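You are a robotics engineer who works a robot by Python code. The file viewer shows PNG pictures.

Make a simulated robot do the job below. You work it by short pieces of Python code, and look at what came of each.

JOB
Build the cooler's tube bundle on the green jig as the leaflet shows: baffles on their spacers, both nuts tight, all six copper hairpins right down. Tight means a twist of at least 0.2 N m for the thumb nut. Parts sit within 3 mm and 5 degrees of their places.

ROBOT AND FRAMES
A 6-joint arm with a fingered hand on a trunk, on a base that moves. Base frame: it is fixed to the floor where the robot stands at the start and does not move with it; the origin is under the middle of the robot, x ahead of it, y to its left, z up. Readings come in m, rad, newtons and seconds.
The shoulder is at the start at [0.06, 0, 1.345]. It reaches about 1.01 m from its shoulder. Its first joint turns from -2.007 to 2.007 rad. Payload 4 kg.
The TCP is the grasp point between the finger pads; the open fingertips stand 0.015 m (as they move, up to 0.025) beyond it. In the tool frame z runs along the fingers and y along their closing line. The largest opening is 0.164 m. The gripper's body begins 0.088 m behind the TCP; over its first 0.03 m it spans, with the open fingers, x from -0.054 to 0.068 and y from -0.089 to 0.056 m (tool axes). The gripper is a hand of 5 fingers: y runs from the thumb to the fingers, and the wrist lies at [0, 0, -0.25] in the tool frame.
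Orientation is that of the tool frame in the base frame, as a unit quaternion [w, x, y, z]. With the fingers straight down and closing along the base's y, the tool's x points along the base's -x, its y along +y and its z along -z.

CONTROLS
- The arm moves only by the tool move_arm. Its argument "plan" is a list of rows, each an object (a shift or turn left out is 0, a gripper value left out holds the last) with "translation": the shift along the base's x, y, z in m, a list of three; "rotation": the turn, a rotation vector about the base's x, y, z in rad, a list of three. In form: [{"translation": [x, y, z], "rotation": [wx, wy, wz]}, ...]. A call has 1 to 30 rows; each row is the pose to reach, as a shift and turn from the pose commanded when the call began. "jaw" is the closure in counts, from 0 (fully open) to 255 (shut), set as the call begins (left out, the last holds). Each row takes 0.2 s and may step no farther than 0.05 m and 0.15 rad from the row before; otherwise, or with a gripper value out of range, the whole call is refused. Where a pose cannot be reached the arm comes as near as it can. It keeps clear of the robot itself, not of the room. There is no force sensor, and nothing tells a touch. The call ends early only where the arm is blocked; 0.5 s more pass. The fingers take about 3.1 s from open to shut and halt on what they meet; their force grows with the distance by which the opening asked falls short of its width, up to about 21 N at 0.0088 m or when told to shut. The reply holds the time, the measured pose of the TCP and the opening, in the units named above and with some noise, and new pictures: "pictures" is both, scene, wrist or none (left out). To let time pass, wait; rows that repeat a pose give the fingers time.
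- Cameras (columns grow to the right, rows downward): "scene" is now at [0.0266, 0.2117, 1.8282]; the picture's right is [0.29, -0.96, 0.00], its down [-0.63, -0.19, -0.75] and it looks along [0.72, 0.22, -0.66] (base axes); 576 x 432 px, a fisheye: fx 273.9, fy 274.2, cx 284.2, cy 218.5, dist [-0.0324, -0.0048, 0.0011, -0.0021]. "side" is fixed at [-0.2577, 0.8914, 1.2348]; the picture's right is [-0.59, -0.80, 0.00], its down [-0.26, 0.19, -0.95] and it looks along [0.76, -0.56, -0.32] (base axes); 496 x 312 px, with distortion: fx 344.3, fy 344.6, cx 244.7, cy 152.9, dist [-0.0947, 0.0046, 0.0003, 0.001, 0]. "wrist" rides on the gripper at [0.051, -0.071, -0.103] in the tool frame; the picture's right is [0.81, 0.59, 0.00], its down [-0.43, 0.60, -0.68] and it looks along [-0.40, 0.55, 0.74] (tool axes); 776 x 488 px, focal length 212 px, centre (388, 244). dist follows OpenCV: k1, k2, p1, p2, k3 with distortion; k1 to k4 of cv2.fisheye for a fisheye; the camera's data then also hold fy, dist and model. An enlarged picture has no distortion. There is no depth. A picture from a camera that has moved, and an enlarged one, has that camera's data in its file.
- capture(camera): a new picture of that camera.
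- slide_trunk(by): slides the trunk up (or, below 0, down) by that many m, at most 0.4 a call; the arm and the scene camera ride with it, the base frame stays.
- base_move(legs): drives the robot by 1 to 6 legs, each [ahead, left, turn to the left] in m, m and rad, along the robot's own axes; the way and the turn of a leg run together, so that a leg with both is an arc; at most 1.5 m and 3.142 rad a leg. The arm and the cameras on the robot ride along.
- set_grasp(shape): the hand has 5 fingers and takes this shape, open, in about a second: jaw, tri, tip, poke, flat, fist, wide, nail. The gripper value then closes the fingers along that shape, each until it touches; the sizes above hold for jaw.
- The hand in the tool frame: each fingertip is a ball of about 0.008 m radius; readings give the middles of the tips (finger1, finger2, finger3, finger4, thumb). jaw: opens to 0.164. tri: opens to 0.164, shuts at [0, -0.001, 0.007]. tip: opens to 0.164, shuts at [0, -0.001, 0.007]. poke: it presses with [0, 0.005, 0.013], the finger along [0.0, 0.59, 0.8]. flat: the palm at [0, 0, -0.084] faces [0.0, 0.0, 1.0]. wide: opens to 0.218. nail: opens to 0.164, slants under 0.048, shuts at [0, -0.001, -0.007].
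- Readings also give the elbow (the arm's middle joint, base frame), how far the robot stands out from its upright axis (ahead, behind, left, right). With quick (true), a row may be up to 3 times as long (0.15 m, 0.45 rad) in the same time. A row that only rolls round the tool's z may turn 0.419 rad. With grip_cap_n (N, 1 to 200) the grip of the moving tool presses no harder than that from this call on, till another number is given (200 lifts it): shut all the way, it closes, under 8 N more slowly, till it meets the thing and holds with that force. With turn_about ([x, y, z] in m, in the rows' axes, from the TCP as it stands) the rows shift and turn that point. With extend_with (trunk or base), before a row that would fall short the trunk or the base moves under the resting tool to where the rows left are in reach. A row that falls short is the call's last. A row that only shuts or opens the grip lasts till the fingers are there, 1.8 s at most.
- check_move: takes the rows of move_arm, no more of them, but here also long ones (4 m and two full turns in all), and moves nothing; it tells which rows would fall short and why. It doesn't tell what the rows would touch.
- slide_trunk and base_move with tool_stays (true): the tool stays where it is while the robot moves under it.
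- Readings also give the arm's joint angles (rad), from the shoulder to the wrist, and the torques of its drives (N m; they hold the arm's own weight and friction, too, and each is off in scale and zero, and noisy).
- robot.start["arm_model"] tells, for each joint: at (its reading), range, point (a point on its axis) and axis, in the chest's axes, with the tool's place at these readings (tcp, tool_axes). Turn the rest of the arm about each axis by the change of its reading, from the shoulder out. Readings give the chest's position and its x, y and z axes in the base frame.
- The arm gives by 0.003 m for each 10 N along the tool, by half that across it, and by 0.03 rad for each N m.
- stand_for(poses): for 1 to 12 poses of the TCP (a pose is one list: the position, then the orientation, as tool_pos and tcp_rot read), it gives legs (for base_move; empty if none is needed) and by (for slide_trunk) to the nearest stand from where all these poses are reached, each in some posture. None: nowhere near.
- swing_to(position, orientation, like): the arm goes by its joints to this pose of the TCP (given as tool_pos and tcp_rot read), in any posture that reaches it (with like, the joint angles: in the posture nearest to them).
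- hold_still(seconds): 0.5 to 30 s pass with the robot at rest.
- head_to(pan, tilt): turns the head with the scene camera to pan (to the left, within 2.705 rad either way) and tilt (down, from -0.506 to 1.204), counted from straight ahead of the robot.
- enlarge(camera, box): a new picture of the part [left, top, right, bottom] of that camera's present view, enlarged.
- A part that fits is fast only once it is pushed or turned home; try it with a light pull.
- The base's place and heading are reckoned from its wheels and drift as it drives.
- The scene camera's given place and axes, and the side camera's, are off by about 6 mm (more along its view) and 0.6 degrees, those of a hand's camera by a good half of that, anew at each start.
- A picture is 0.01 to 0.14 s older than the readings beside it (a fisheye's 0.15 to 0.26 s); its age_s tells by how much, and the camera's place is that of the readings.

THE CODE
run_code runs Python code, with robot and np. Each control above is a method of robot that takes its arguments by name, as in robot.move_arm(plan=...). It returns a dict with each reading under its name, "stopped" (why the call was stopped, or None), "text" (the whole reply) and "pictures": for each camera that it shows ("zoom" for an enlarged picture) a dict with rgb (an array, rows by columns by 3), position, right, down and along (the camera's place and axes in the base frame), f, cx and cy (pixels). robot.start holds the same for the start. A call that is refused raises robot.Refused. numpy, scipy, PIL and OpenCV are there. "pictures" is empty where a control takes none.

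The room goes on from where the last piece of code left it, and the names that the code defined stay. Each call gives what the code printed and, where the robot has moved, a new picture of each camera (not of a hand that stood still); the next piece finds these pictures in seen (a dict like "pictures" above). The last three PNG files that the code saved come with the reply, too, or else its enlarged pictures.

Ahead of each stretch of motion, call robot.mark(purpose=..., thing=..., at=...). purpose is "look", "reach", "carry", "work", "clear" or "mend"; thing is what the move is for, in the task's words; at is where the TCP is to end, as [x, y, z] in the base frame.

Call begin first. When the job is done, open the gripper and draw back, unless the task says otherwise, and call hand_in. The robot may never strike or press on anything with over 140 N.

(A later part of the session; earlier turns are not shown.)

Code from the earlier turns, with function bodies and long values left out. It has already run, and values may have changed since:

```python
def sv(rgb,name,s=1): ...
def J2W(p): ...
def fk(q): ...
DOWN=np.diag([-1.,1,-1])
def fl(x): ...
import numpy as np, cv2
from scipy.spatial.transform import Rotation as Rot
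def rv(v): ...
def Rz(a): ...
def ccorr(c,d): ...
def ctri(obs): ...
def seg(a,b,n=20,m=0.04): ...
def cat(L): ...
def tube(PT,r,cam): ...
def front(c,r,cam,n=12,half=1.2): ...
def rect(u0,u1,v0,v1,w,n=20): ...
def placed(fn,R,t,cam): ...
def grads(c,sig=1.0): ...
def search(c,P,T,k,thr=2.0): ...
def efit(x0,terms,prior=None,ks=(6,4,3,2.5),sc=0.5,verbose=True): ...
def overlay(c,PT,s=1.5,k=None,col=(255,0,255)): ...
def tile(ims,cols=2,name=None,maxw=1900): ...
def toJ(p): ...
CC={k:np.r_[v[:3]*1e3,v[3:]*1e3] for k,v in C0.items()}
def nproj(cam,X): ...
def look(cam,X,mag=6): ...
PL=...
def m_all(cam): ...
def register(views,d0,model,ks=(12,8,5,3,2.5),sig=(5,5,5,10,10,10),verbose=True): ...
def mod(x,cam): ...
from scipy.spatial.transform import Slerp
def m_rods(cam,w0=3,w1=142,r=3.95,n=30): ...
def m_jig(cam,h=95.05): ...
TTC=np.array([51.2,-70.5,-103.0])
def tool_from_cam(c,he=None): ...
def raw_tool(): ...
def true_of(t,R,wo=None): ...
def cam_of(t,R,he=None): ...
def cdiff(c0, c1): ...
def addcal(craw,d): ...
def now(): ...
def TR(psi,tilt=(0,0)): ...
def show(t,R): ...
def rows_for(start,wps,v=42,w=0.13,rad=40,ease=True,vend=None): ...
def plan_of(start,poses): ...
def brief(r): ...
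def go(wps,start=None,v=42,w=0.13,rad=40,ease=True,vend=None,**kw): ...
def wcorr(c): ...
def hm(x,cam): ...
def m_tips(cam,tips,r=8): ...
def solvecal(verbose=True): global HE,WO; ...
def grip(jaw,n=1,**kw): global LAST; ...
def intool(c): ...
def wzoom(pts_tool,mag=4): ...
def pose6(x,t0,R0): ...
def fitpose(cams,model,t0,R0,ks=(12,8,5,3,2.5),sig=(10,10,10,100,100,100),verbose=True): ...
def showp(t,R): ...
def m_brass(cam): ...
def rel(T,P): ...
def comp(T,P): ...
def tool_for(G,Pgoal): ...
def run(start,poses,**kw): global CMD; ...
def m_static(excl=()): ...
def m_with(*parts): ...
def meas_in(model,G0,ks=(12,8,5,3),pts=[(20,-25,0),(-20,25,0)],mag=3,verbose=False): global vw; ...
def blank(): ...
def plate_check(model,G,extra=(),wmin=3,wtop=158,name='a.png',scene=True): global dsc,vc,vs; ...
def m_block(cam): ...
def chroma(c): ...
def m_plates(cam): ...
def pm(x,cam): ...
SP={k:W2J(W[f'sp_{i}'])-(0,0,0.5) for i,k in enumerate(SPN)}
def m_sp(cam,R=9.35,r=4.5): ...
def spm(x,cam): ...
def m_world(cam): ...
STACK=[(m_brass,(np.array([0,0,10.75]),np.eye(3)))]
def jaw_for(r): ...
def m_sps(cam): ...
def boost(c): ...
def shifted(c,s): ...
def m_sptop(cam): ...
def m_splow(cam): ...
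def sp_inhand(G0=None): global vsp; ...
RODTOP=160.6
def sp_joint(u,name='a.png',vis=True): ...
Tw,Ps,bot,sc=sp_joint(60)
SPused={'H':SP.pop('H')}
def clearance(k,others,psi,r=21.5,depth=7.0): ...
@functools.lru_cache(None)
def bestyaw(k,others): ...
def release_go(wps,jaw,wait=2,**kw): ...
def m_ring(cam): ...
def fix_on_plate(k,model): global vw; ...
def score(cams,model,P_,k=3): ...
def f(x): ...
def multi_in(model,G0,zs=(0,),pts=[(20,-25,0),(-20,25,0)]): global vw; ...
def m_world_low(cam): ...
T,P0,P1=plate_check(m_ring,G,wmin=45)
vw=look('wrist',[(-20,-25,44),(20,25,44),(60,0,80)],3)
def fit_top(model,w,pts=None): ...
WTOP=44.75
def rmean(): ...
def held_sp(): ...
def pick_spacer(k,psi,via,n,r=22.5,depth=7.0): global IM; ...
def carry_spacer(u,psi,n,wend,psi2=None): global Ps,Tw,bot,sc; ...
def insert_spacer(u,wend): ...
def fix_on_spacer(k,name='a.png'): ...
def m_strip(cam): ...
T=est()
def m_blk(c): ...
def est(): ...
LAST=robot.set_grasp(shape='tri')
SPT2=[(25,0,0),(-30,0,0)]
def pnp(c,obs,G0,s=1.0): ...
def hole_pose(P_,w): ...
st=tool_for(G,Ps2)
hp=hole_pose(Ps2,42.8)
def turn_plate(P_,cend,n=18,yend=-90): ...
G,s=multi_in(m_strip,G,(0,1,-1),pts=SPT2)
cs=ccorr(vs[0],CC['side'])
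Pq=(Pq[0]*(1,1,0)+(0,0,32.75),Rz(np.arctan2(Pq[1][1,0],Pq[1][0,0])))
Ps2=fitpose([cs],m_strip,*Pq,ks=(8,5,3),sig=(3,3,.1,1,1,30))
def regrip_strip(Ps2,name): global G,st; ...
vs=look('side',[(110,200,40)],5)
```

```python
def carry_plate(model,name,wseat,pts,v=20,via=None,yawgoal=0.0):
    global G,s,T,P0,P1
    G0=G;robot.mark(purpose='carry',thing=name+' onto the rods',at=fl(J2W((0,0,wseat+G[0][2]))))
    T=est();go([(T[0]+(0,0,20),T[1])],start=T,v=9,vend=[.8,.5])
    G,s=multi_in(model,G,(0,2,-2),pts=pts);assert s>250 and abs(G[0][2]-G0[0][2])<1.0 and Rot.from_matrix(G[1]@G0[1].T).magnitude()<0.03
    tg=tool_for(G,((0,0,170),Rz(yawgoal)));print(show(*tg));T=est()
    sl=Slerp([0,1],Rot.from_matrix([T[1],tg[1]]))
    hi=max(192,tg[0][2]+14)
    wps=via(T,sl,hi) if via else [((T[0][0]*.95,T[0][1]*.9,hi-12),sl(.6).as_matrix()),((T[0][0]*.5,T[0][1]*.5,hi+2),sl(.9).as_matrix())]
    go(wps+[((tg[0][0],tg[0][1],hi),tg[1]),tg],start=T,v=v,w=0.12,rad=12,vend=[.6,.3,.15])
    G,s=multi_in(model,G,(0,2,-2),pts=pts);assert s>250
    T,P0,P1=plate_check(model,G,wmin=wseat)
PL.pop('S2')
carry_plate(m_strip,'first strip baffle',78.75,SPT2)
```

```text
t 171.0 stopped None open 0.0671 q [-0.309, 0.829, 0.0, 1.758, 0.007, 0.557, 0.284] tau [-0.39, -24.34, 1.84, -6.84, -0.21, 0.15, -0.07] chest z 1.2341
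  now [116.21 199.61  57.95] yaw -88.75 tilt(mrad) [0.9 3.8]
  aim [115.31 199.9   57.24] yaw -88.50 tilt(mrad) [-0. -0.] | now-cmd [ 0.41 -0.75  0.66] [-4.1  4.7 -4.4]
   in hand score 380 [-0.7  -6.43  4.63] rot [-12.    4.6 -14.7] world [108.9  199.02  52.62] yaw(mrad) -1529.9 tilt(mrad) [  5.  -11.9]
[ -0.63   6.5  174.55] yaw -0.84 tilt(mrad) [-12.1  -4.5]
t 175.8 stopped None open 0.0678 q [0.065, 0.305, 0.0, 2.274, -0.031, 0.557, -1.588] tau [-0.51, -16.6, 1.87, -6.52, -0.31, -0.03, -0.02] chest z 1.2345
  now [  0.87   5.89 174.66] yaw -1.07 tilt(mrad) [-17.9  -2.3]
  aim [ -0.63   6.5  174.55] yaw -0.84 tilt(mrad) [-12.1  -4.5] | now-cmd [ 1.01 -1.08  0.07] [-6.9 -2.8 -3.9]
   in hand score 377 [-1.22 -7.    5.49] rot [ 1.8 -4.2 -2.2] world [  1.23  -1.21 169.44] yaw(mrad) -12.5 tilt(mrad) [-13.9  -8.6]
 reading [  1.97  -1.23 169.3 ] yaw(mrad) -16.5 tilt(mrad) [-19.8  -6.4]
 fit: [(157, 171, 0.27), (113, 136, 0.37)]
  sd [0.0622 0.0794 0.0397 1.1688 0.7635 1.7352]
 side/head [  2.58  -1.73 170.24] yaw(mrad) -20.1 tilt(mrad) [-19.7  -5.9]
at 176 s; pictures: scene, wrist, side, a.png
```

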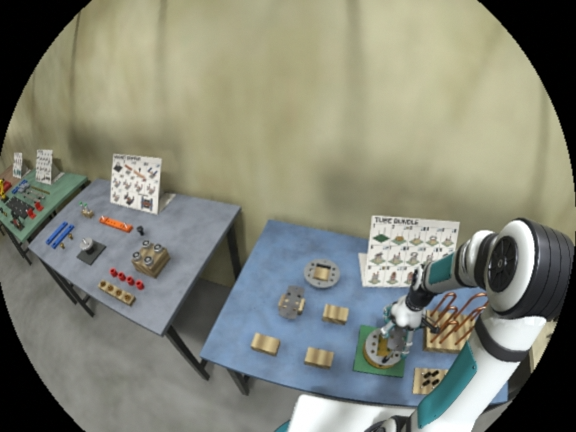

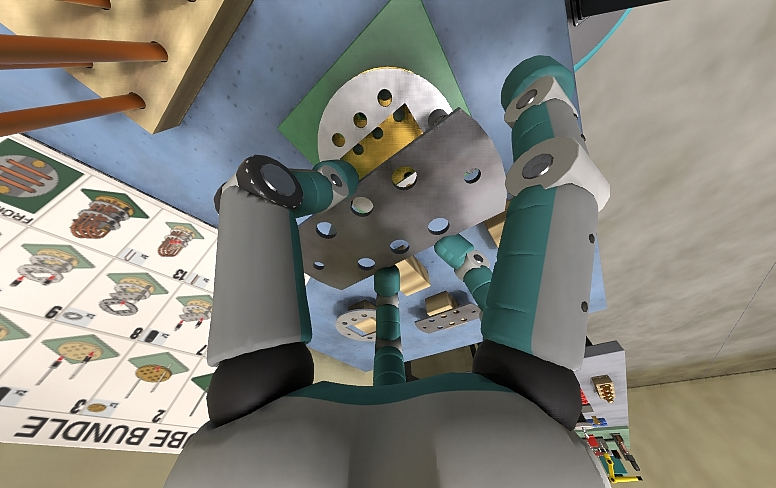

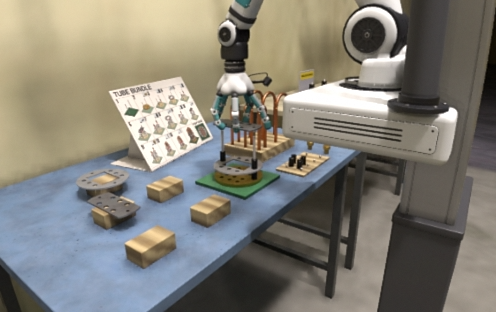

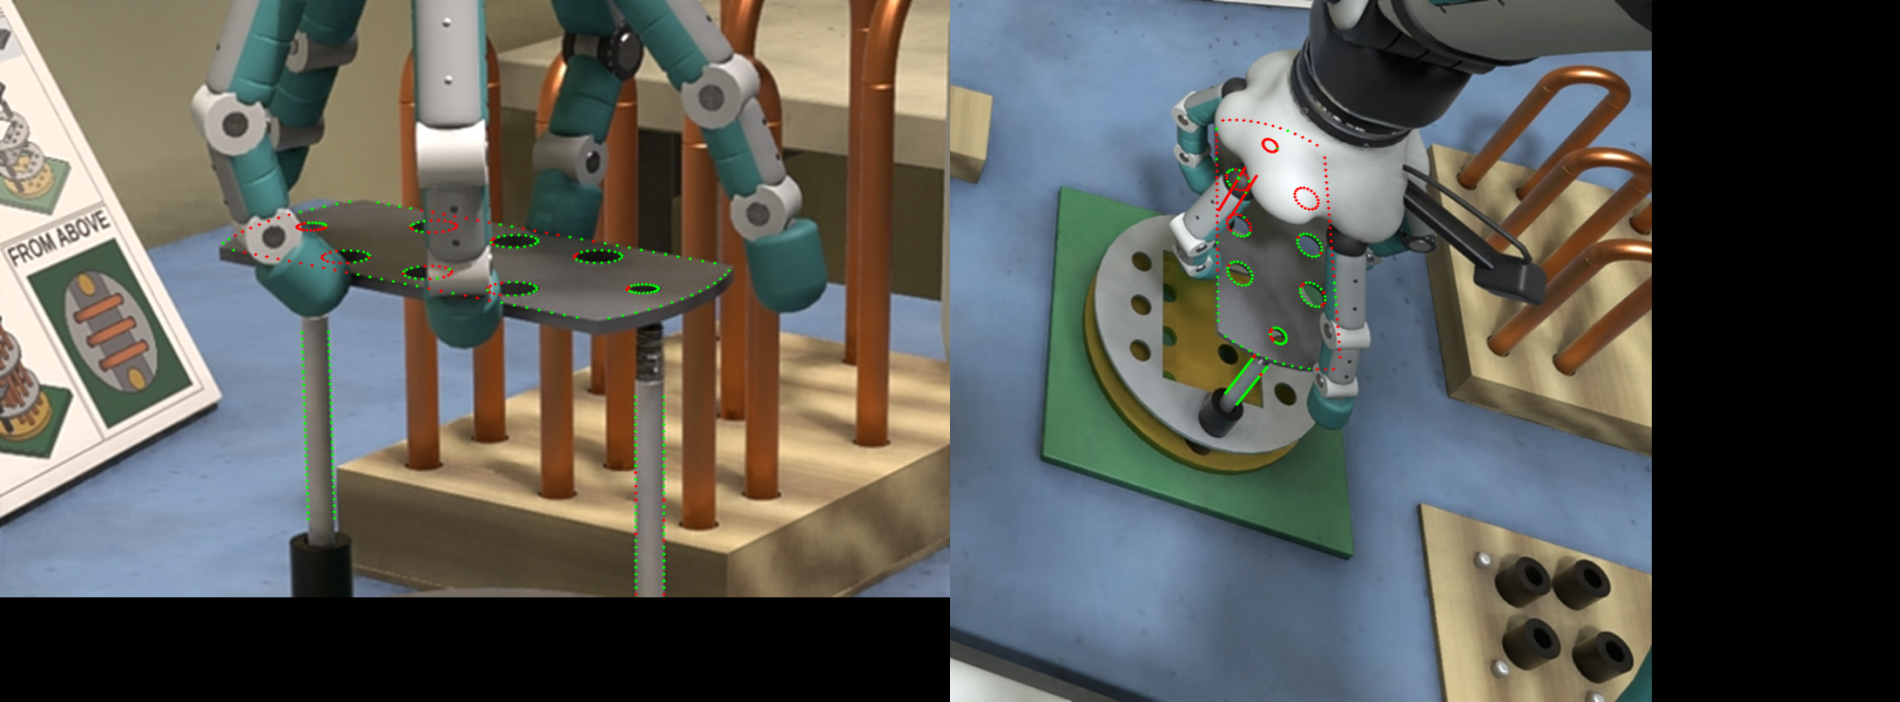

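```python
def wrist_fix(pts,mag=3.5):
    vq=look('wrist',pts,mag);d0=wcorr(vq[0])
    dw,sd=register(vq,d0,m_world,ks=(12,8,5,3,2.5),sig=(2,2,2,3,3,3));Tw=tool_from_cam(ccorr(vq[0],dw));print(' hand camera',show(*Tw),'sd',np.round(sd,2));return Tw
Tw=wrist_fix([(0,-40,WTOP),(110,370,30),(280,290,30)]);P2=comp(Tw,G);print(showp(*P2))
def yawof(R): return np.arctan2(R[1,0]-R[0,1],R[0,0]+R[1,1])
def insert_plate(Pe,G,deep=12,keep_tilt=False):
    """Pe: best estimate of the held plate. Correct in the first two rows, then lower."""
    Tt=tool_for(G,Pe);gap=Pe[0][2]-4-RODTOP;yg=round(yawof(Pe[1])/np.pi)*np.pi
    Rg=Rz(yg-yawof(Pe[1]))@Pe[1] if keep_tilt else Rz(yg)
    zs=[gap*.15,gap*.5,gap*.9,gap+2,gap+5.5,gap+deep]
    run(Tt,[tool_for(G,((0,0,Pe[0][2]-z),Rg)) for z in zs])
assert np.linalg.norm(P2[0]-P1[0])<1.5
Pe=((P1[0]+P2[0])/2,Slerp([0,1],Rot.from_matrix([P1[1],P2[1]]))(.5).as_matrix());print(showp(*Pe))
insert_plate(Pe,G,keep_tilt=True)
G,s=multi_in(m_strip,G,(0,2,-2),pts=SPT2)
vs=look('side',[(0,0,150)],5)
tile([vw[0]['rgb'],cv2.resize(vs[0]['rgb'],None,fx=1.55,fy=1.55)],2,'a.png');
```

```text
fit: [(120, 123, 0.1), (304, 312, 0.14), (306, 317, 0.14)]
 hand camera [  0.35   5.93 175.84] yaw -1.08 tilt(mrad) [-16.9  -2.6] sd [0.05 0.1  0.06 0.22 0.14 0.12]
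[  1.45  -1.18 170.47] yaw(mrad) -16.5 tilt(mrad) [-18.8  -6.8]
[  2.01  -1.45 170.36] yaw(mrad) -18.3 tilt(mrad) [-19.2  -6.3]
t 177.3 stopped None open 0.0688 q [0.065, 0.346, 0.0, 2.281, -0.024, 0.513, -1.616] tau [-0.67, -16.54, 1.59, -4.91, -0.23, 0.48, -0.01] chest z 1.2345
  now [ -0.94   6.85 157.51] yaw 0.18 tilt(mrad) [-13.4   0.5]
  aim [ -1.22   7.1  157.97] yaw -0.13 tilt(mrad) [-17.3  -2.5] | now-cmd [ 1.34 -1.54  0.67] [-2.4  0.1 -0.3]
   in hand score 337 [-1.5  -6.84  5.16] rot [ -0.3 -27.4  -1.3] world [ -0.51   0.41 152.  ] yaw(mrad) 5.0 tilt(mrad) [-11.6 -32.1]
at 177 s; pictures: scene, wrist, side, a.png
```

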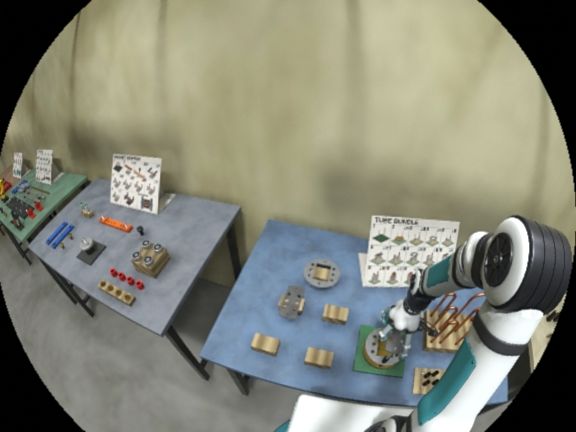

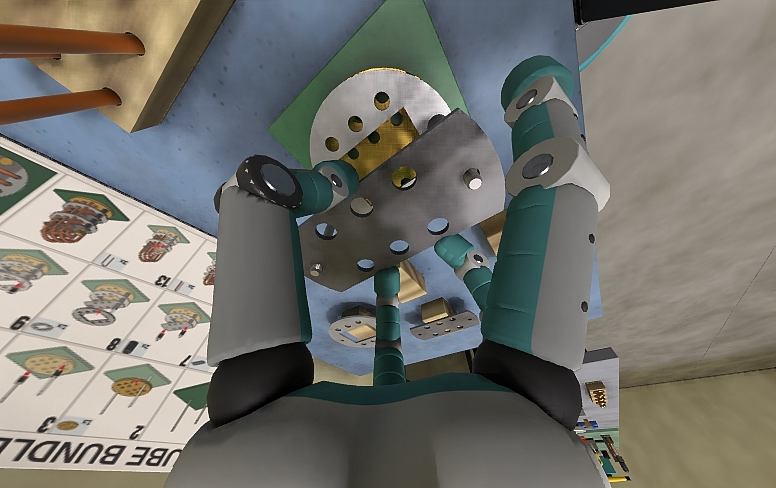

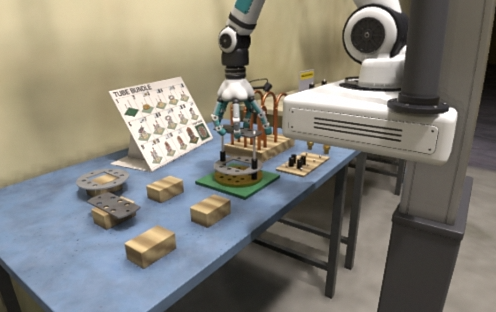

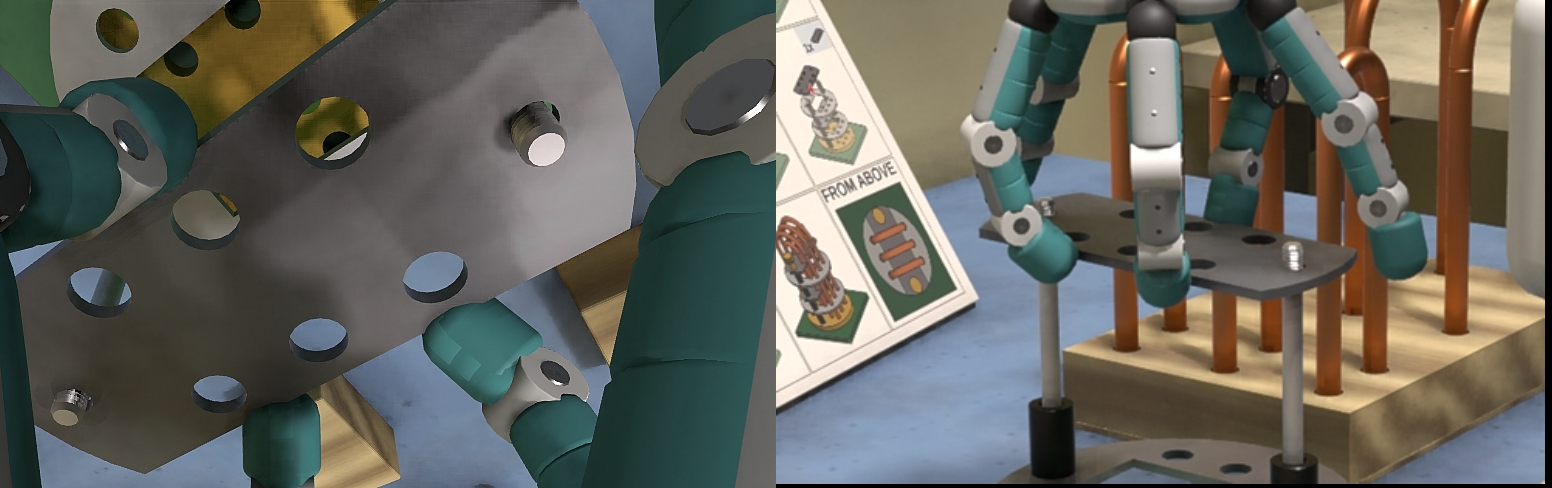

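```python
T=est();Pn=comp(T,G);print(showp(*Pn))
Rh=rv([0.025,0.0,0])@TR(np.degrees(yawof(T[1]@DOWN))-0.15)
def at(w): return np.array([0.1,0.1,w])-Rh@G[0],Rh
go([at(130),at(90)],start=T,v=14,rad=4)
G,s=multi_in(m_strip,G,(0,2,-2),pts=SPT2)
robot.mark(purpose='clear',thing='first strip baffle',at=fl(J2W((0,0,200))))
LAST=robot.set_grasp(shape='jaw');brief(LAST);print(np.round(np.array(LAST['fingertips'])*1e3,1))
Pr=(np.array([0,0,78.75]),np.eye(3))
vs=look('side',[(0,0,80)],5);Pq=fitpose([ccorr(vs[0],CC['side'])],m_strip,*Pr,ks=(5,3),sig=(.3,.3,3,10,10,10));print(showp(*Pq))
sv(vs[0]['rgb'],'a.png',1.8)
```

```text
[ -0.51   0.41 152.  ] yaw(mrad) 5.0 tilt(mrad) [-11.6 -32.1]
t 179.2 stopped None open 0.0326 q [0.087, 0.52, 0.0, 2.25, 0.068, 0.379, -1.717] tau [0.77, -18.12, 1.5, -4.38, -0.66, 0.0, -0.21] chest z 1.2342
  now [-1.41  7.78 95.91] yaw -0.15 tilt(mrad) [23.8  5.1]
  aim [-1.41  6.81 95.33] yaw 0.05 tilt(mrad) [25.  0.] | now-cmd [ 0.22 -0.11  0.82] [-2.3  0.1 -3.5]
   in hand score 46 [-0.   -4.53 12.73] rot [ 63.9 -13.1  -5.4] world [-1.4   2.59 82.5 ] yaw(mrad) 6.2 tilt(mrad) [-38.9 -13.3]
t 180.1 stopped None open 0.155 q [0.087, 0.518, 0.0, 2.251, 0.07, 0.377, -1.724] tau [-0.77, -16.74, 1.82, -4.6, -0.29, 0.13, -0.02] chest z 1.235
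[[ 86.7 -28.2   7. ]
 [ 50.8  69.2   7.8]
 [-51.2  69.6   8.1]
 [-85.3 -27.9   5.2]
 [  0.  -84.7   9.3]]
 fit: [(157, 172, 0.22)]
  sd [0.1885 0.2407 0.1098 1.5624 0.9534 2.7053]
[-0.18 -0.16 78.64] yaw(mrad) -0.2 tilt(mrad) [ 0.1 -0.3]
at 180 s; pictures: scene, wrist, side, a.png
```

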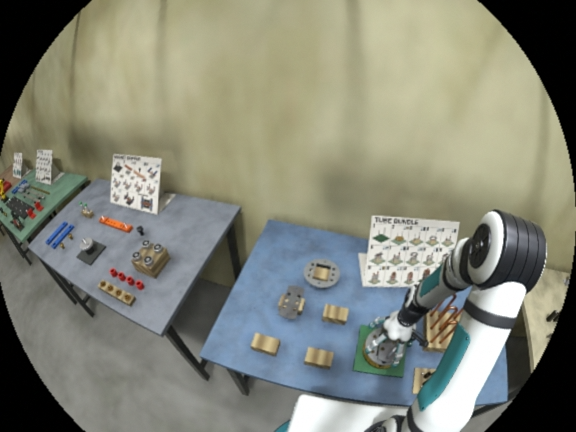

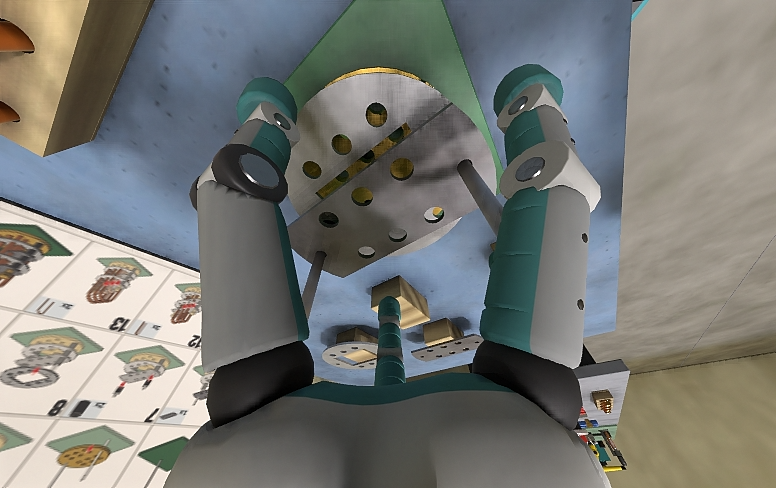

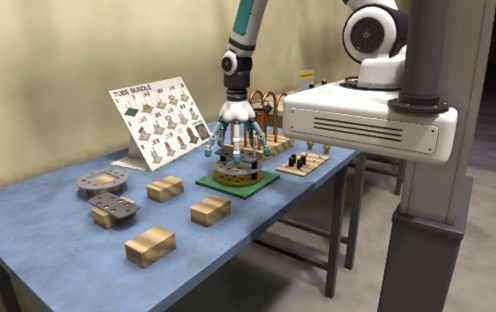

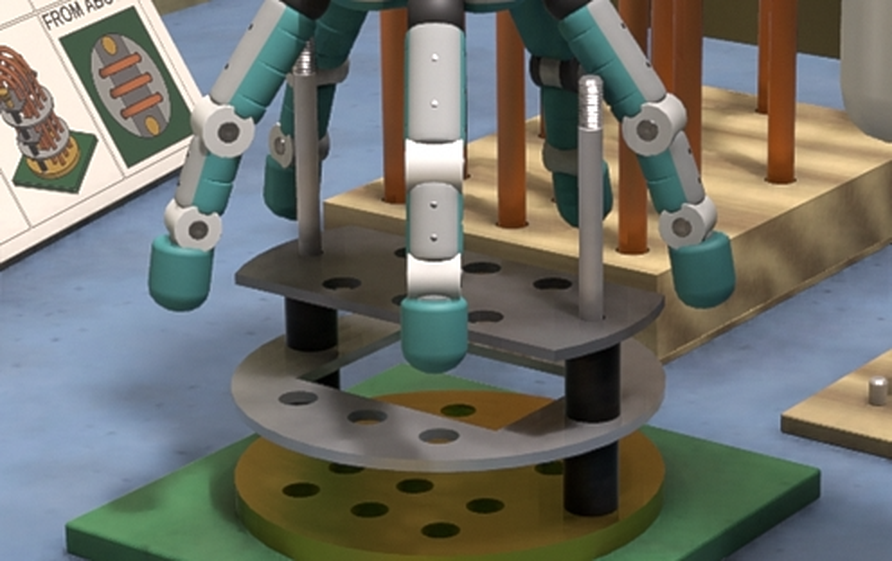

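```python
WTOP=78.75;STACK.append((m_strip,fit_top(m_strip,WTOP,[(-20,-25,WTOP),(20,25,WTOP),(60,0,WTOP+30),(-60,0,WTOP+30),(200,330,30)])))
for k,oth in (('E','ABF'),('A','BF'),('F','ABE'),('B','AFE')):
    ps=np.arange(-60,12,1.);c=np.array([clearance(k,oth,p,21.0,5.5) for p in ps]);print(k,ps[c.argmax()],c.max())
pick_spacer('E',-21,[((-1,0,125),TR(0)),((0,0,205),TR(0)),((-90,-140,195),TR(-15))],5,r=21.3,depth=5.5)
vc=look('scene',[(-100,-205,20)],8);vs=look('side',[(-100,-205,20)],8)
tile([IM,wzoom([(0,0,0)],4)[0]['rgb'],cv2.resize(vs[0]['rgb'],None,fx=1.5,fy=1.5)],3,'a.png');
```

```text
fit: [(188, 194, 0.07), (224, 227, 0.08), (195, 207, 0.1), (150, 155, 0.08), (356, 380, 0.14)]
 top plate [-0.4119  0.0385  2.2832  0.0393] [0.0125 0.0193 0.2314 0.11  ]
E -21.0 0.86115270319263
A -19.0 1.3378330193800263
F -6.0 -1.1400768813068858
B -53.0 0.5258673715215636
t 183.3 stopped None open 0.0287 q [0.674, 0.613, 0.0, 2.332, 0.003, 0.197, -1.883] tau [-0.11, -17.69, 1.76, -2.55, -0.28, -0.06, -0.03] chest z 1.2342
  now [-116.09 -186.78   51.23] yaw -20.91 tilt(mrad) [0.3 0.8]
  aim [-115.69 -184.9    50.  ] yaw -21.00 tilt(mrad) [0. 0.] | now-cmd [-0.18 -2.97  1.47] [-2.4 -3.6  1.6]
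 spacer fix E 34 [-0.195  -1.1147 -0.0819]
 true [-115.18 -186.63   50.21] yaw -21.00 tilt(mrad) [-0.  0.] true-cmd [ 0.7352 -2.8142  0.4438]
Traceback (most recent call last):
  File "code64", line 5, in <module>
    pick_spacer('E',-21,[((-1,0,125),TR(0)),((0,0,205),TR(0)),((-90,-140,195),TR(-15))],5,r=21.3,depth=5.5)
    ~~~~~~~~~~~^^^^^^^^^^^^^^^^^^^^^^^^^^^^^^^^^^^^^^^^^^^^^^^^^^^^^^^^^^^^^^^^^^^^^^^^^^^^^^^^^^^^^^^^^^^^
  File "code48", line 11, in pick_spacer
    st,sc,IM=fix_on_spacer(k);print(' true',show(*st),'true-cmd',st[0]-CMD[0]);assert sc>35
                                                                                      ^^^^^
AssertionError
at 183 s; pictures: scene, wrist, side, 649_zoom.png, 650_zoom.png, 655_zoom.png
```

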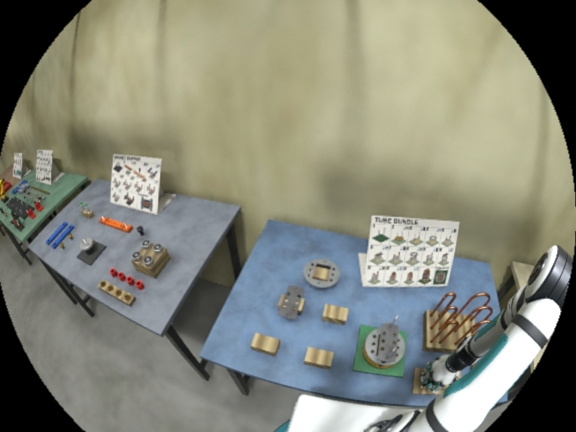

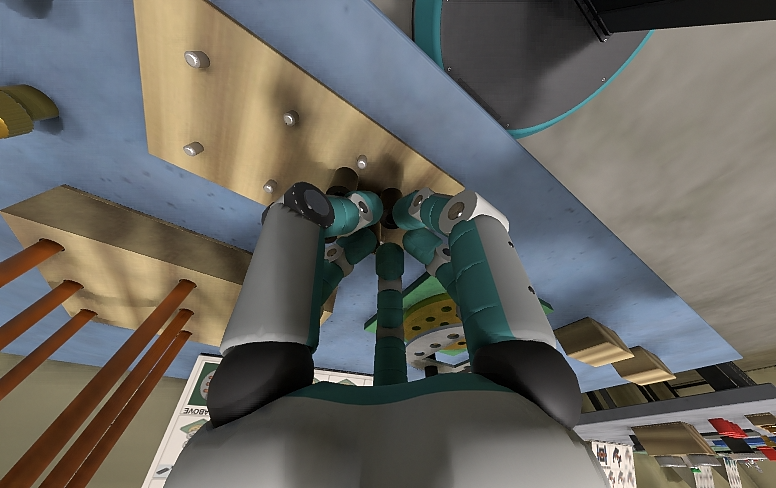

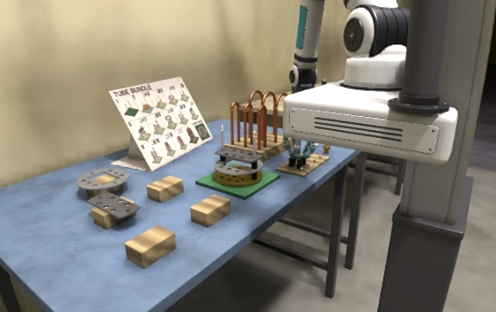

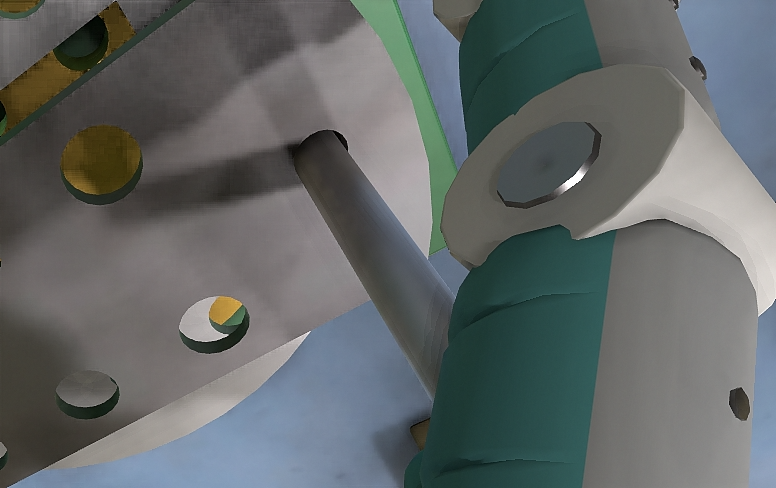

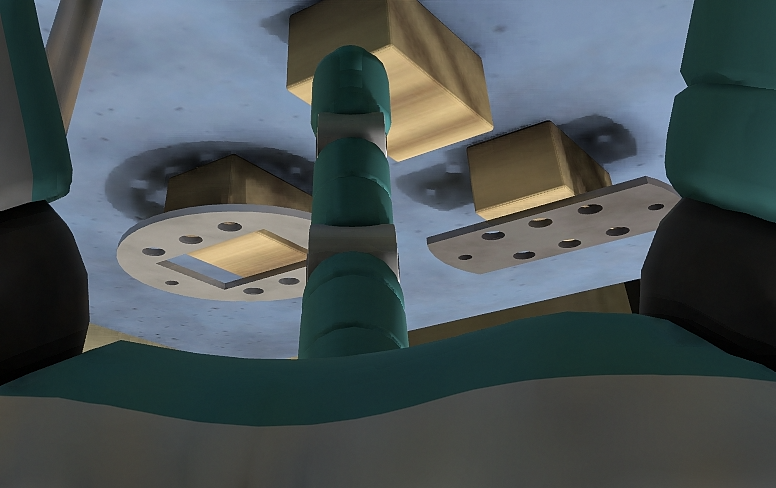

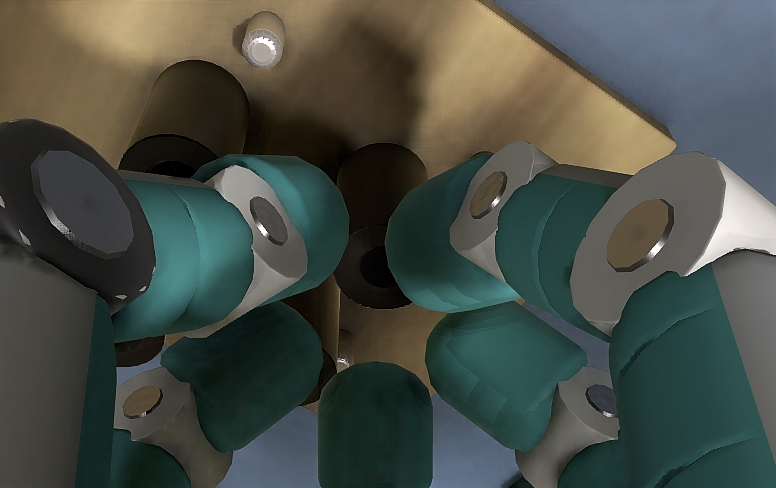

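```python
def finish_pick(k,psi,depth=7.0):
    global IM
    h=SP[k];st,sc,IM=fix_on_spacer(k);print(' true',show(*st),'reading',now()[0]);assert sc>24 and np.linalg.norm(st[0][:2]-now()[0][:2])<2.6
    go([((h[0],h[1],41),TR(psi)),((h[0],h[1],26.5-depth+7),TR(psi))],start=st,v=12,rad=4)
    grip(255,grip_cap_n=10);SPused[k]=SP.pop(k);assert held_sp()
def pick_spacer(k,psi,via,n,r=22.5,depth=7.0):
    h=SP[k];robot.mark(purpose='reach',thing=f'spacer {n}',at=fl(J2W(h)))
    kw={} if abs(rmean()-r)<1.6 else {'jaw':jaw_for(r)}
    go(via+[((h[0],h[1],105),TR(psi)),((h[0],h[1],50),TR(psi))],start=est(),v=42,rad=35,**kw)
    assert LAST['stopped'] is None
    finish_pick(k,psi,depth)
finish_pick('E',-21,5.5)
carry_spacer(60,-21,5,108,psi2=-11)
vs=look('side',[(-100,-205,20)],8);cs=ccorr(vs[0],CC['side']);sv(overlay(cs,m_sps(cs['t']),1.6),'b.png')
```

```text
spacer fix E 33 [-0.1951 -1.1133 -0.0742]
 true [-115.18 -186.63   50.21] yaw -21.00 tilt(mrad) [-0.  0.] reading [-116.094  -186.7803   51.2322]
t 184.9 stopped None open 0.0254 q [0.668, 0.684, 0.0, 2.313, 0.003, 0.147, -1.878] tau [-0.69, -17.47, 1.69, -2.17, -0.2, -0.04, -0.03] chest z 1.2341
  now [-116.89 -183.33   28.3 ] yaw -20.86 tilt(mrad) [ 2.  -0.4]
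  aim [-115.69 -184.9    28.  ] yaw -21.00 tilt(mrad) [0. 0.] | now-cmd [-0.46 -1.25  0.75] [-0.8 -4.7  2.5]
t 186.0 stopped None open 0.0131 q [0.668, 0.684, 0.0, 2.313, 0.003, 0.145, -1.878] tau [-0.36, -17.62, 1.9, -2.53, -0.22, 0.0, -0.04] chest z 1.2341
  tips [[14.3, -3.6, 7.1], [8.6, 9.9, 5.6], [-8.2, 11.3, 7.1], [-13.4, -4.0, 7.1], [-0.9, -14.6, 7.4]] r [14.7 13.1 14.  14.  14.6]
t 189.9 stopped None open 0.0126 q [0.079, 0.384, 0.0, 2.086, 0.002, 0.67, -1.457] tau [0.13, -17.78, 1.73, -7.36, -0.18, 0.02, -0.09] chest z 1.2336
  now [ 58.9    0.23 192.8 ] yaw -11.01 tilt(mrad) [ 1.4 -2.2]
  aim [ 60.   0. 195.] yaw -11.00 tilt(mrad) [0. 0.] | now-cmd [-0.17 -1.47 -1.68] [-0.5 -6.9 -0.2]
 fit: [(141, 155, 0.12), (195, 197, 0.09), (133, 138, 0.14), (178, 187, 0.1)]
 tool by hand camera [ 59.09   0.85 193.16] yaw -11.00 tilt(mrad) [ 0.7 -1.9] minus reading [0.1879 0.6226 0.3605]
 score 87 x [ -0.42  -1.83  -0.01  21.06 -28.43   9.29   9.19] top [ 58.68  -0.98 193.65] bottom [ 59.59  -0.32 163.67]
 true-cmd [ 0.0157 -0.8437 -1.3212]
at 190 s; pictures: scene, wrist, side, a.png, b.png
```

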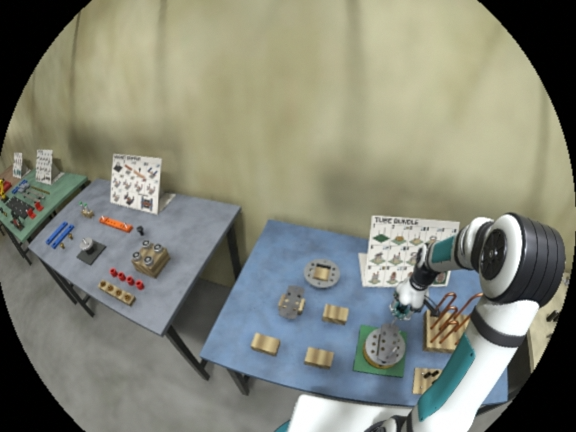

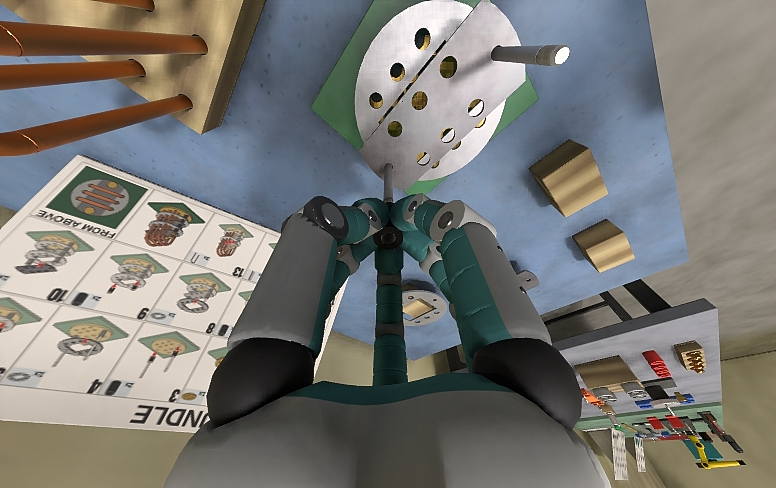

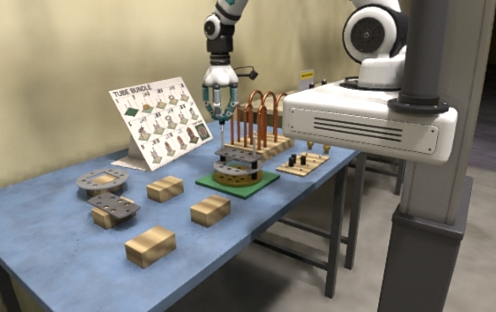

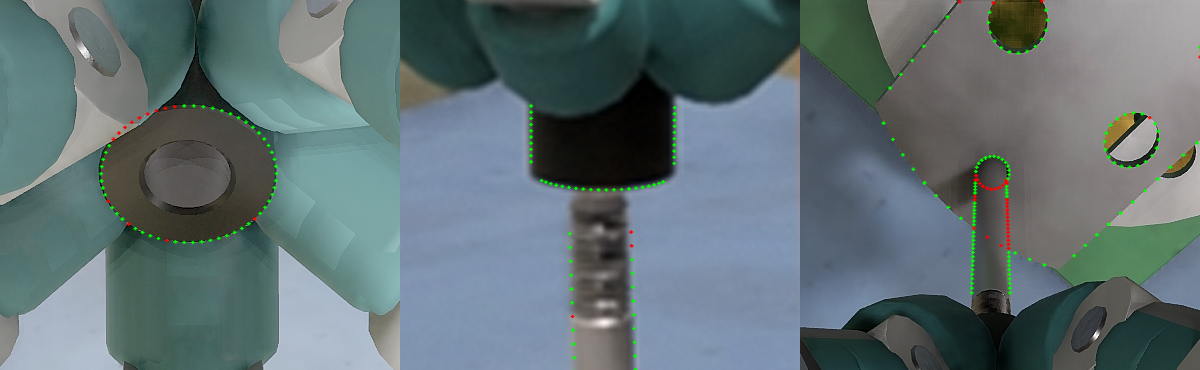

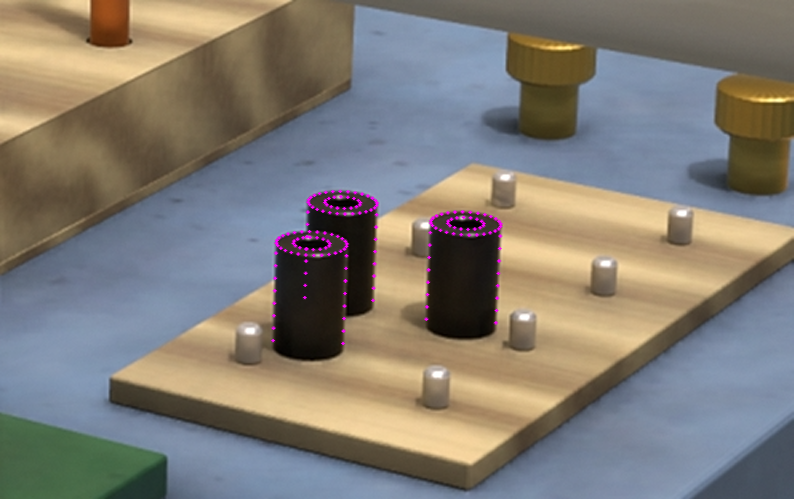

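```python
def seat_spacer(u,n):
    wend=max(82,Tw[0][2]-(bot[2]-WTOP-1.0));insert_spacer(u,wend)
    robot.mark(purpose='clear',thing=f'spacer {n}',at=fl(J2W((u,0,200))))
    grip(jaw_for(21.3))
seat_spacer(60,5)
pick_spacer('A',-19,[((60,0,200),TR(-11)),((-40,-120,195),TR(-15))],6,r=21.3,depth=6)
carry_spacer(-60,-19,6,108,psi2=0)
```

```text
t 192.1 stopped None open 0.0136 q [0.075, 0.574, 0.0, 2.07, 0.002, 0.494, -1.456] tau [-0.25, -19.74, 1.61, -5.69, -0.13, -0.03, -0.1] chest z 1.2337
  now [ 59.64   0.74 109.41] yaw -10.97 tilt(mrad) [ 2.4 -1.5]
  aim [ 59.73   1.04 110.81] yaw -11.00 tilt(mrad) [-0. -0.] | now-cmd [ 0.15 -1.28 -1.15] [ 0.4 -6.2  0.6]
t 193.4 stopped None open 0.0286 q [0.077, 0.574, 0.0, 2.07, 0.002, 0.494, -1.456] tau [-0.39, -19.14, 1.75, -5.59, -0.24, 0.07, -0.07] chest z 1.2337
  tips [[20.2, -7.1, 6.3], [12.5, 16.9, 6.6], [-12.5, 16.6, 7.1], [-20.5, -5.5, 5.6], [-0.3, -22.1, 6.1]] r [21.4 21.  20.8 21.2 22.1]
t 196.9 stopped None open 0.0276 q [0.627, 0.639, 0.0, 2.258, 0.016, 0.243, -1.878] tau [-0.68, -18.0, 1.75, -3.49, -0.25, -0.02, -0.01] chest z 1.2338
  now [ -85.55 -186.12   49.5 ] yaw -19.04 tilt(mrad) [ 1.4 -2.2]
  aim [ -83.96 -186.6    50.  ] yaw -19.00 tilt(mrad) [0. 0.] | now-cmd [-1.35 -0.49 -0.26] [-1.2 -6.6 -0.6]
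 spacer fix A 44 [-0.9788  0.0074 -0.2067]
 true [ -84.24 -187.26   50.07] yaw -19.00 tilt(mrad) [-0.  0.] reading [ -85.5474 -186.1224   49.4967]
t 198.0 stopped None open 0.0276 q [0.625, 0.705, 0.0, 2.234, 0.019, 0.201, -1.881] tau [0.04, -19.01, 1.88, -2.25, -0.14, -0.05, -0.1] chest z 1.2339
  now [ -84.12 -185.71   28.  ] yaw -18.99 tilt(mrad) [ 2.5 -1.4]
  aim [ -83.96 -186.6    27.5 ] yaw -19.00 tilt(mrad) [0. 0.] | now-cmd [-0.21 -0.74  0.82] [-0.  -5.8  0.1]
t 199.1 stopped None open 0.0148 q [0.625, 0.705, 0.0, 2.236, 0.019, 0.201, -1.881] tau [-0.22, -18.45, 1.82, -3.1, -0.24, -0.07, -0.07] chest z 1.2338
  tips [[14.6, -5.2, 7.3], [8.5, 11.5, 5.8], [-8.7, 11.8, 6.1], [-14.1, -3.4, 6.5], [-0.1, -15.2, 6.3]] r [15.5 14.3 14.7 14.5 15.2]
t 202.5 stopped None open 0.0147 q [0.105, 0.134, 0.0, 2.45, 0.002, 0.555, -1.677] tau [0.11, -11.92, 1.65, -6.51, -0.14, -0.03, -0.06] chest z 1.2339
  now [-61.17   1.1  193.77] yaw 0.22 tilt(mrad) [-1.  -1.4]
  aim [-60.   0. 195.] yaw 0.00 tilt(mrad) [0. 0.] | now-cmd [-0.23 -0.53 -0.7 ] [-2.  -6.4  3.9]
 fit: [(176, 194, 0.11), (182, 198, 0.13), (83, 91, 0.13), (333, 340, 0.12)]
 tool by hand camera [-60.35   0.26 194.58] yaw 0.23 tilt(mrad) [ 0.4 -1.2] minus reading [ 0.8129 -0.8445  0.8056]
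 score 88 x [ -0.5   -0.34  -0.7  -10.94 -10.98   9.18   8.95] top [-60.86  -0.09 194.38] bottom [-60.49  -0.4  164.38]
 true-cmd [ 0.5799 -1.3777  0.106 ]
at 203 s; pictures: scene, wrist, side, a.png
```

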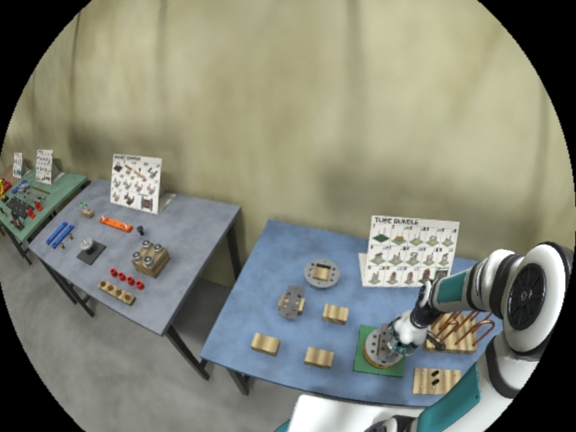

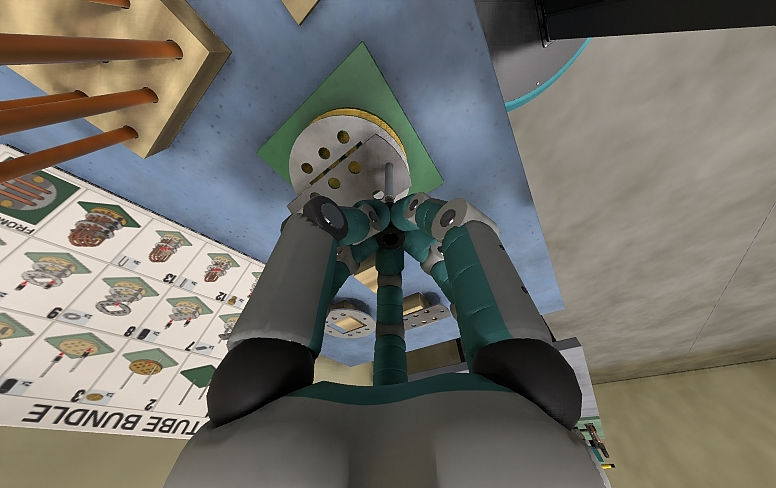

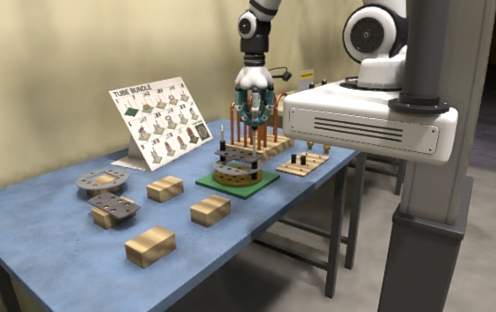

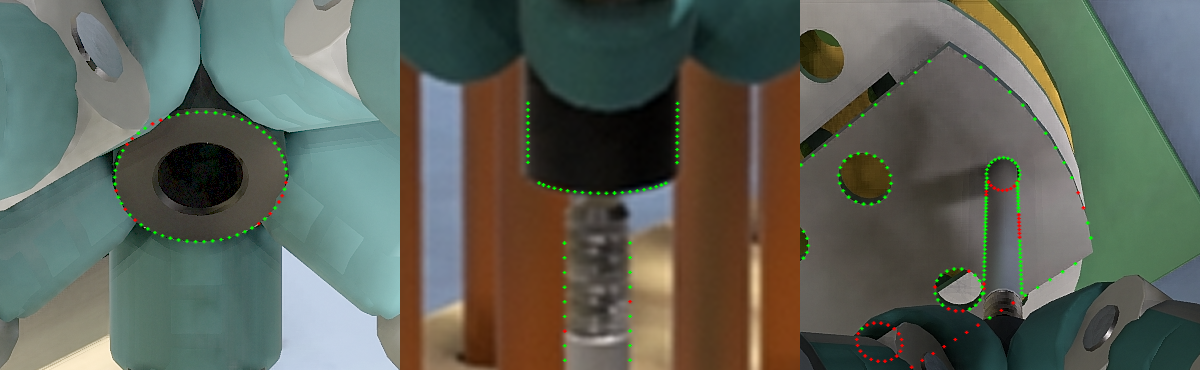

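```python
import inspect
print(Tw,bot,sc)
print(SP,PL,WTOP)
blank()
```

```text
(array([-60.3545,   0.2601, 194.5785]), array([[-1.    , -0.004 ,  0.0012],
       [-0.004 ,  1.    ,  0.0004],
       [-0.0012,  0.0004, -1.    ]])) [-60.4921  -0.4    164.3792] 88
{'B': array([ -75.2047, -220.0598,   26.5   ]), 'F': array([-110.3441, -223.6729,   26.5   ])} {'R2': (<function m_ring at 0x7fdc4ad0bec0>, [np.float64(280.4654416058918), np.float64(290.23888229965513), np.float64(32.76663843829094)]), 'S1': (<function m_strip at 0x7fdc4ad0bf60>, [np.float64(110.31425172021098), np.float64(370.4180445011575), np.float64(32.77018395853129)])} 78.75
at 203 s; pictures: z.png
```

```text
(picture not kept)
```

```python
blank()
```

```text
at 203 s; pictures: z.png
```

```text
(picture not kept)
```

```python
blank()
```

```text
at 203 s; pictures: z.png
```

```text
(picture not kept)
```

```python
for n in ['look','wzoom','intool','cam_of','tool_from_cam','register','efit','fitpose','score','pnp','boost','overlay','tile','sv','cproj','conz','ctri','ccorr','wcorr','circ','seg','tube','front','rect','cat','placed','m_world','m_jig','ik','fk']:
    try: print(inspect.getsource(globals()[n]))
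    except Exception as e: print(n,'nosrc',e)
blank()
```

```text
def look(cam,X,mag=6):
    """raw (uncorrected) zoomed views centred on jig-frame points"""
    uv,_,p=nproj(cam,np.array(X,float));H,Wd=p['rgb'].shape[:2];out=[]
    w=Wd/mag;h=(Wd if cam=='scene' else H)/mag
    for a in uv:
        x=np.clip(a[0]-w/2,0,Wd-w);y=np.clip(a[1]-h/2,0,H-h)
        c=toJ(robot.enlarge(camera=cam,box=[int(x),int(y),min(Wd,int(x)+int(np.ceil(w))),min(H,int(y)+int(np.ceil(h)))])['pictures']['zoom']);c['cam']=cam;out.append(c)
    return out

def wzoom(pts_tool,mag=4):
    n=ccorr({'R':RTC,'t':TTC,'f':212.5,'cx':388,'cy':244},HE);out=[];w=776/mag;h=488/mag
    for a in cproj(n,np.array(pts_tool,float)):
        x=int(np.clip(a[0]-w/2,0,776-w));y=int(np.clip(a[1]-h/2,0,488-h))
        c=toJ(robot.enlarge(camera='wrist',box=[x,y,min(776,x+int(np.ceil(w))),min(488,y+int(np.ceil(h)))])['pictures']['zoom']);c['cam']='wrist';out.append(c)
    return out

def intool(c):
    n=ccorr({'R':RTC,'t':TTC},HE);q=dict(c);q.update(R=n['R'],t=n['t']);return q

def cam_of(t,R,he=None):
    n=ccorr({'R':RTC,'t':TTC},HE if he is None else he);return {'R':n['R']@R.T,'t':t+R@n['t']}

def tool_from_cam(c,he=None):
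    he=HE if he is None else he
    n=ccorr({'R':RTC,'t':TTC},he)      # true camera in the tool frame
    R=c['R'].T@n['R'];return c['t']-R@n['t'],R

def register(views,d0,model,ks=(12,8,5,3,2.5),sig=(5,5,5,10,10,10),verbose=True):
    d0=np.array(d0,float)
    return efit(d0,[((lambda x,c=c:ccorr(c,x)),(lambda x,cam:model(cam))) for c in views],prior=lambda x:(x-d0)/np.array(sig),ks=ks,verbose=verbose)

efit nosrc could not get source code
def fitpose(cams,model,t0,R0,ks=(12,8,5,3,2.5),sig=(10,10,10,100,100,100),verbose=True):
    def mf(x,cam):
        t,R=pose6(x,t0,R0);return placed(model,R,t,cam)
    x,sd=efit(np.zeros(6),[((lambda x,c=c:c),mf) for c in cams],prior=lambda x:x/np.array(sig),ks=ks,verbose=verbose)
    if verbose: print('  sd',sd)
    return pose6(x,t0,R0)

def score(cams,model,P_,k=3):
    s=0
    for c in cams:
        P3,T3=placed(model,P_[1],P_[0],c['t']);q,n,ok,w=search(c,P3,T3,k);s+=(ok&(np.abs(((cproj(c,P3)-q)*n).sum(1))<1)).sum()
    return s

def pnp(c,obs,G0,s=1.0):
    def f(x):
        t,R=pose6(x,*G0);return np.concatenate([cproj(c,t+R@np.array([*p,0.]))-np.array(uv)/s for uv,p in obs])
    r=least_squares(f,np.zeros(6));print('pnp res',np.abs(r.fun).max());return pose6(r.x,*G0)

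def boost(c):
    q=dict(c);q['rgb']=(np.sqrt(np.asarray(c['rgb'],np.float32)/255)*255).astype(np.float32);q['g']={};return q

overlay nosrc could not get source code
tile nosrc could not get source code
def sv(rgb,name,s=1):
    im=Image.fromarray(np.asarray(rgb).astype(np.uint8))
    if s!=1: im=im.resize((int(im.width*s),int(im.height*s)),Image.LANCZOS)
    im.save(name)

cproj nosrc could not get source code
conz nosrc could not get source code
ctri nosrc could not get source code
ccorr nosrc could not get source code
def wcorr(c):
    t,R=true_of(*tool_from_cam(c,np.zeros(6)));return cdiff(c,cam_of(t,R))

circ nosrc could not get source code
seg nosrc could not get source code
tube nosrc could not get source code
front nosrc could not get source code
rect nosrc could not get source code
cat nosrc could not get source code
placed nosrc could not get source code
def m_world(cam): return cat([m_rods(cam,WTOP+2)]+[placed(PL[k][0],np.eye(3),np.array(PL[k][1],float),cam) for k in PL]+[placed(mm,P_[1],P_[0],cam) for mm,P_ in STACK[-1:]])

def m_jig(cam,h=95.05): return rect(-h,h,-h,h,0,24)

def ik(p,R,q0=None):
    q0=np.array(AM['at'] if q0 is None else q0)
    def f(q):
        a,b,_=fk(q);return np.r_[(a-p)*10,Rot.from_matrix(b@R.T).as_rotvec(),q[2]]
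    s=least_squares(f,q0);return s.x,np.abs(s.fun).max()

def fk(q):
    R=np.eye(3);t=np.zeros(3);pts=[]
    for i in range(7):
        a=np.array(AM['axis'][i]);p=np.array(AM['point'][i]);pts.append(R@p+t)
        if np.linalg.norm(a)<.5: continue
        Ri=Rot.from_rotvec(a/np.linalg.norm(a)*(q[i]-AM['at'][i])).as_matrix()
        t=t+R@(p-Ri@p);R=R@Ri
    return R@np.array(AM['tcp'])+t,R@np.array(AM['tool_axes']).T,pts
at 203 s; pictures: z.png
```

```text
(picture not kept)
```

```python
seat_spacer(-60,6)
cs=ccorr(look('side',[(0,0,110)],5)[0],CC['side'])
sv(cs['rgb'],'a.png',2)
```

```text
t 204.6 stopped None open 0.0147 q [0.101, 0.394, 0.0, 2.435, 0.002, 0.311, -1.676] tau [-0.99, -14.95, 1.5, -3.81, -0.17, -0.12, -0.01] chest z 1.234
  now [-60.19   0.88 110.76] yaw 0.16 tilt(mrad) [-0.  -1.8]
  aim [-60.2    0.82 110.09] yaw 0.00 tilt(mrad) [ 0. -0.] | now-cmd [ 0.25 -1.16  0.92] [-1.  -6.8  2.9]
t 206.1 stopped None open 0.0267 q [0.099, 0.396, 0.0, 2.435, 0.002, 0.309, -1.674] tau [-0.4, -14.89, 1.63, -3.85, -0.2, 0.05, -0.07] chest z 1.2339
  tips [[19.8, -6.6, 6.2], [11.4, 17.5, 7.5], [-11.5, 17.1, 6.3], [-20.7, -5.6, 6.1], [-0.1, -21.4, 6.2]] r [20.9 20.9 20.6 21.4 21.4]
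at 206 s; pictures: scene, wrist, side, a.png
```

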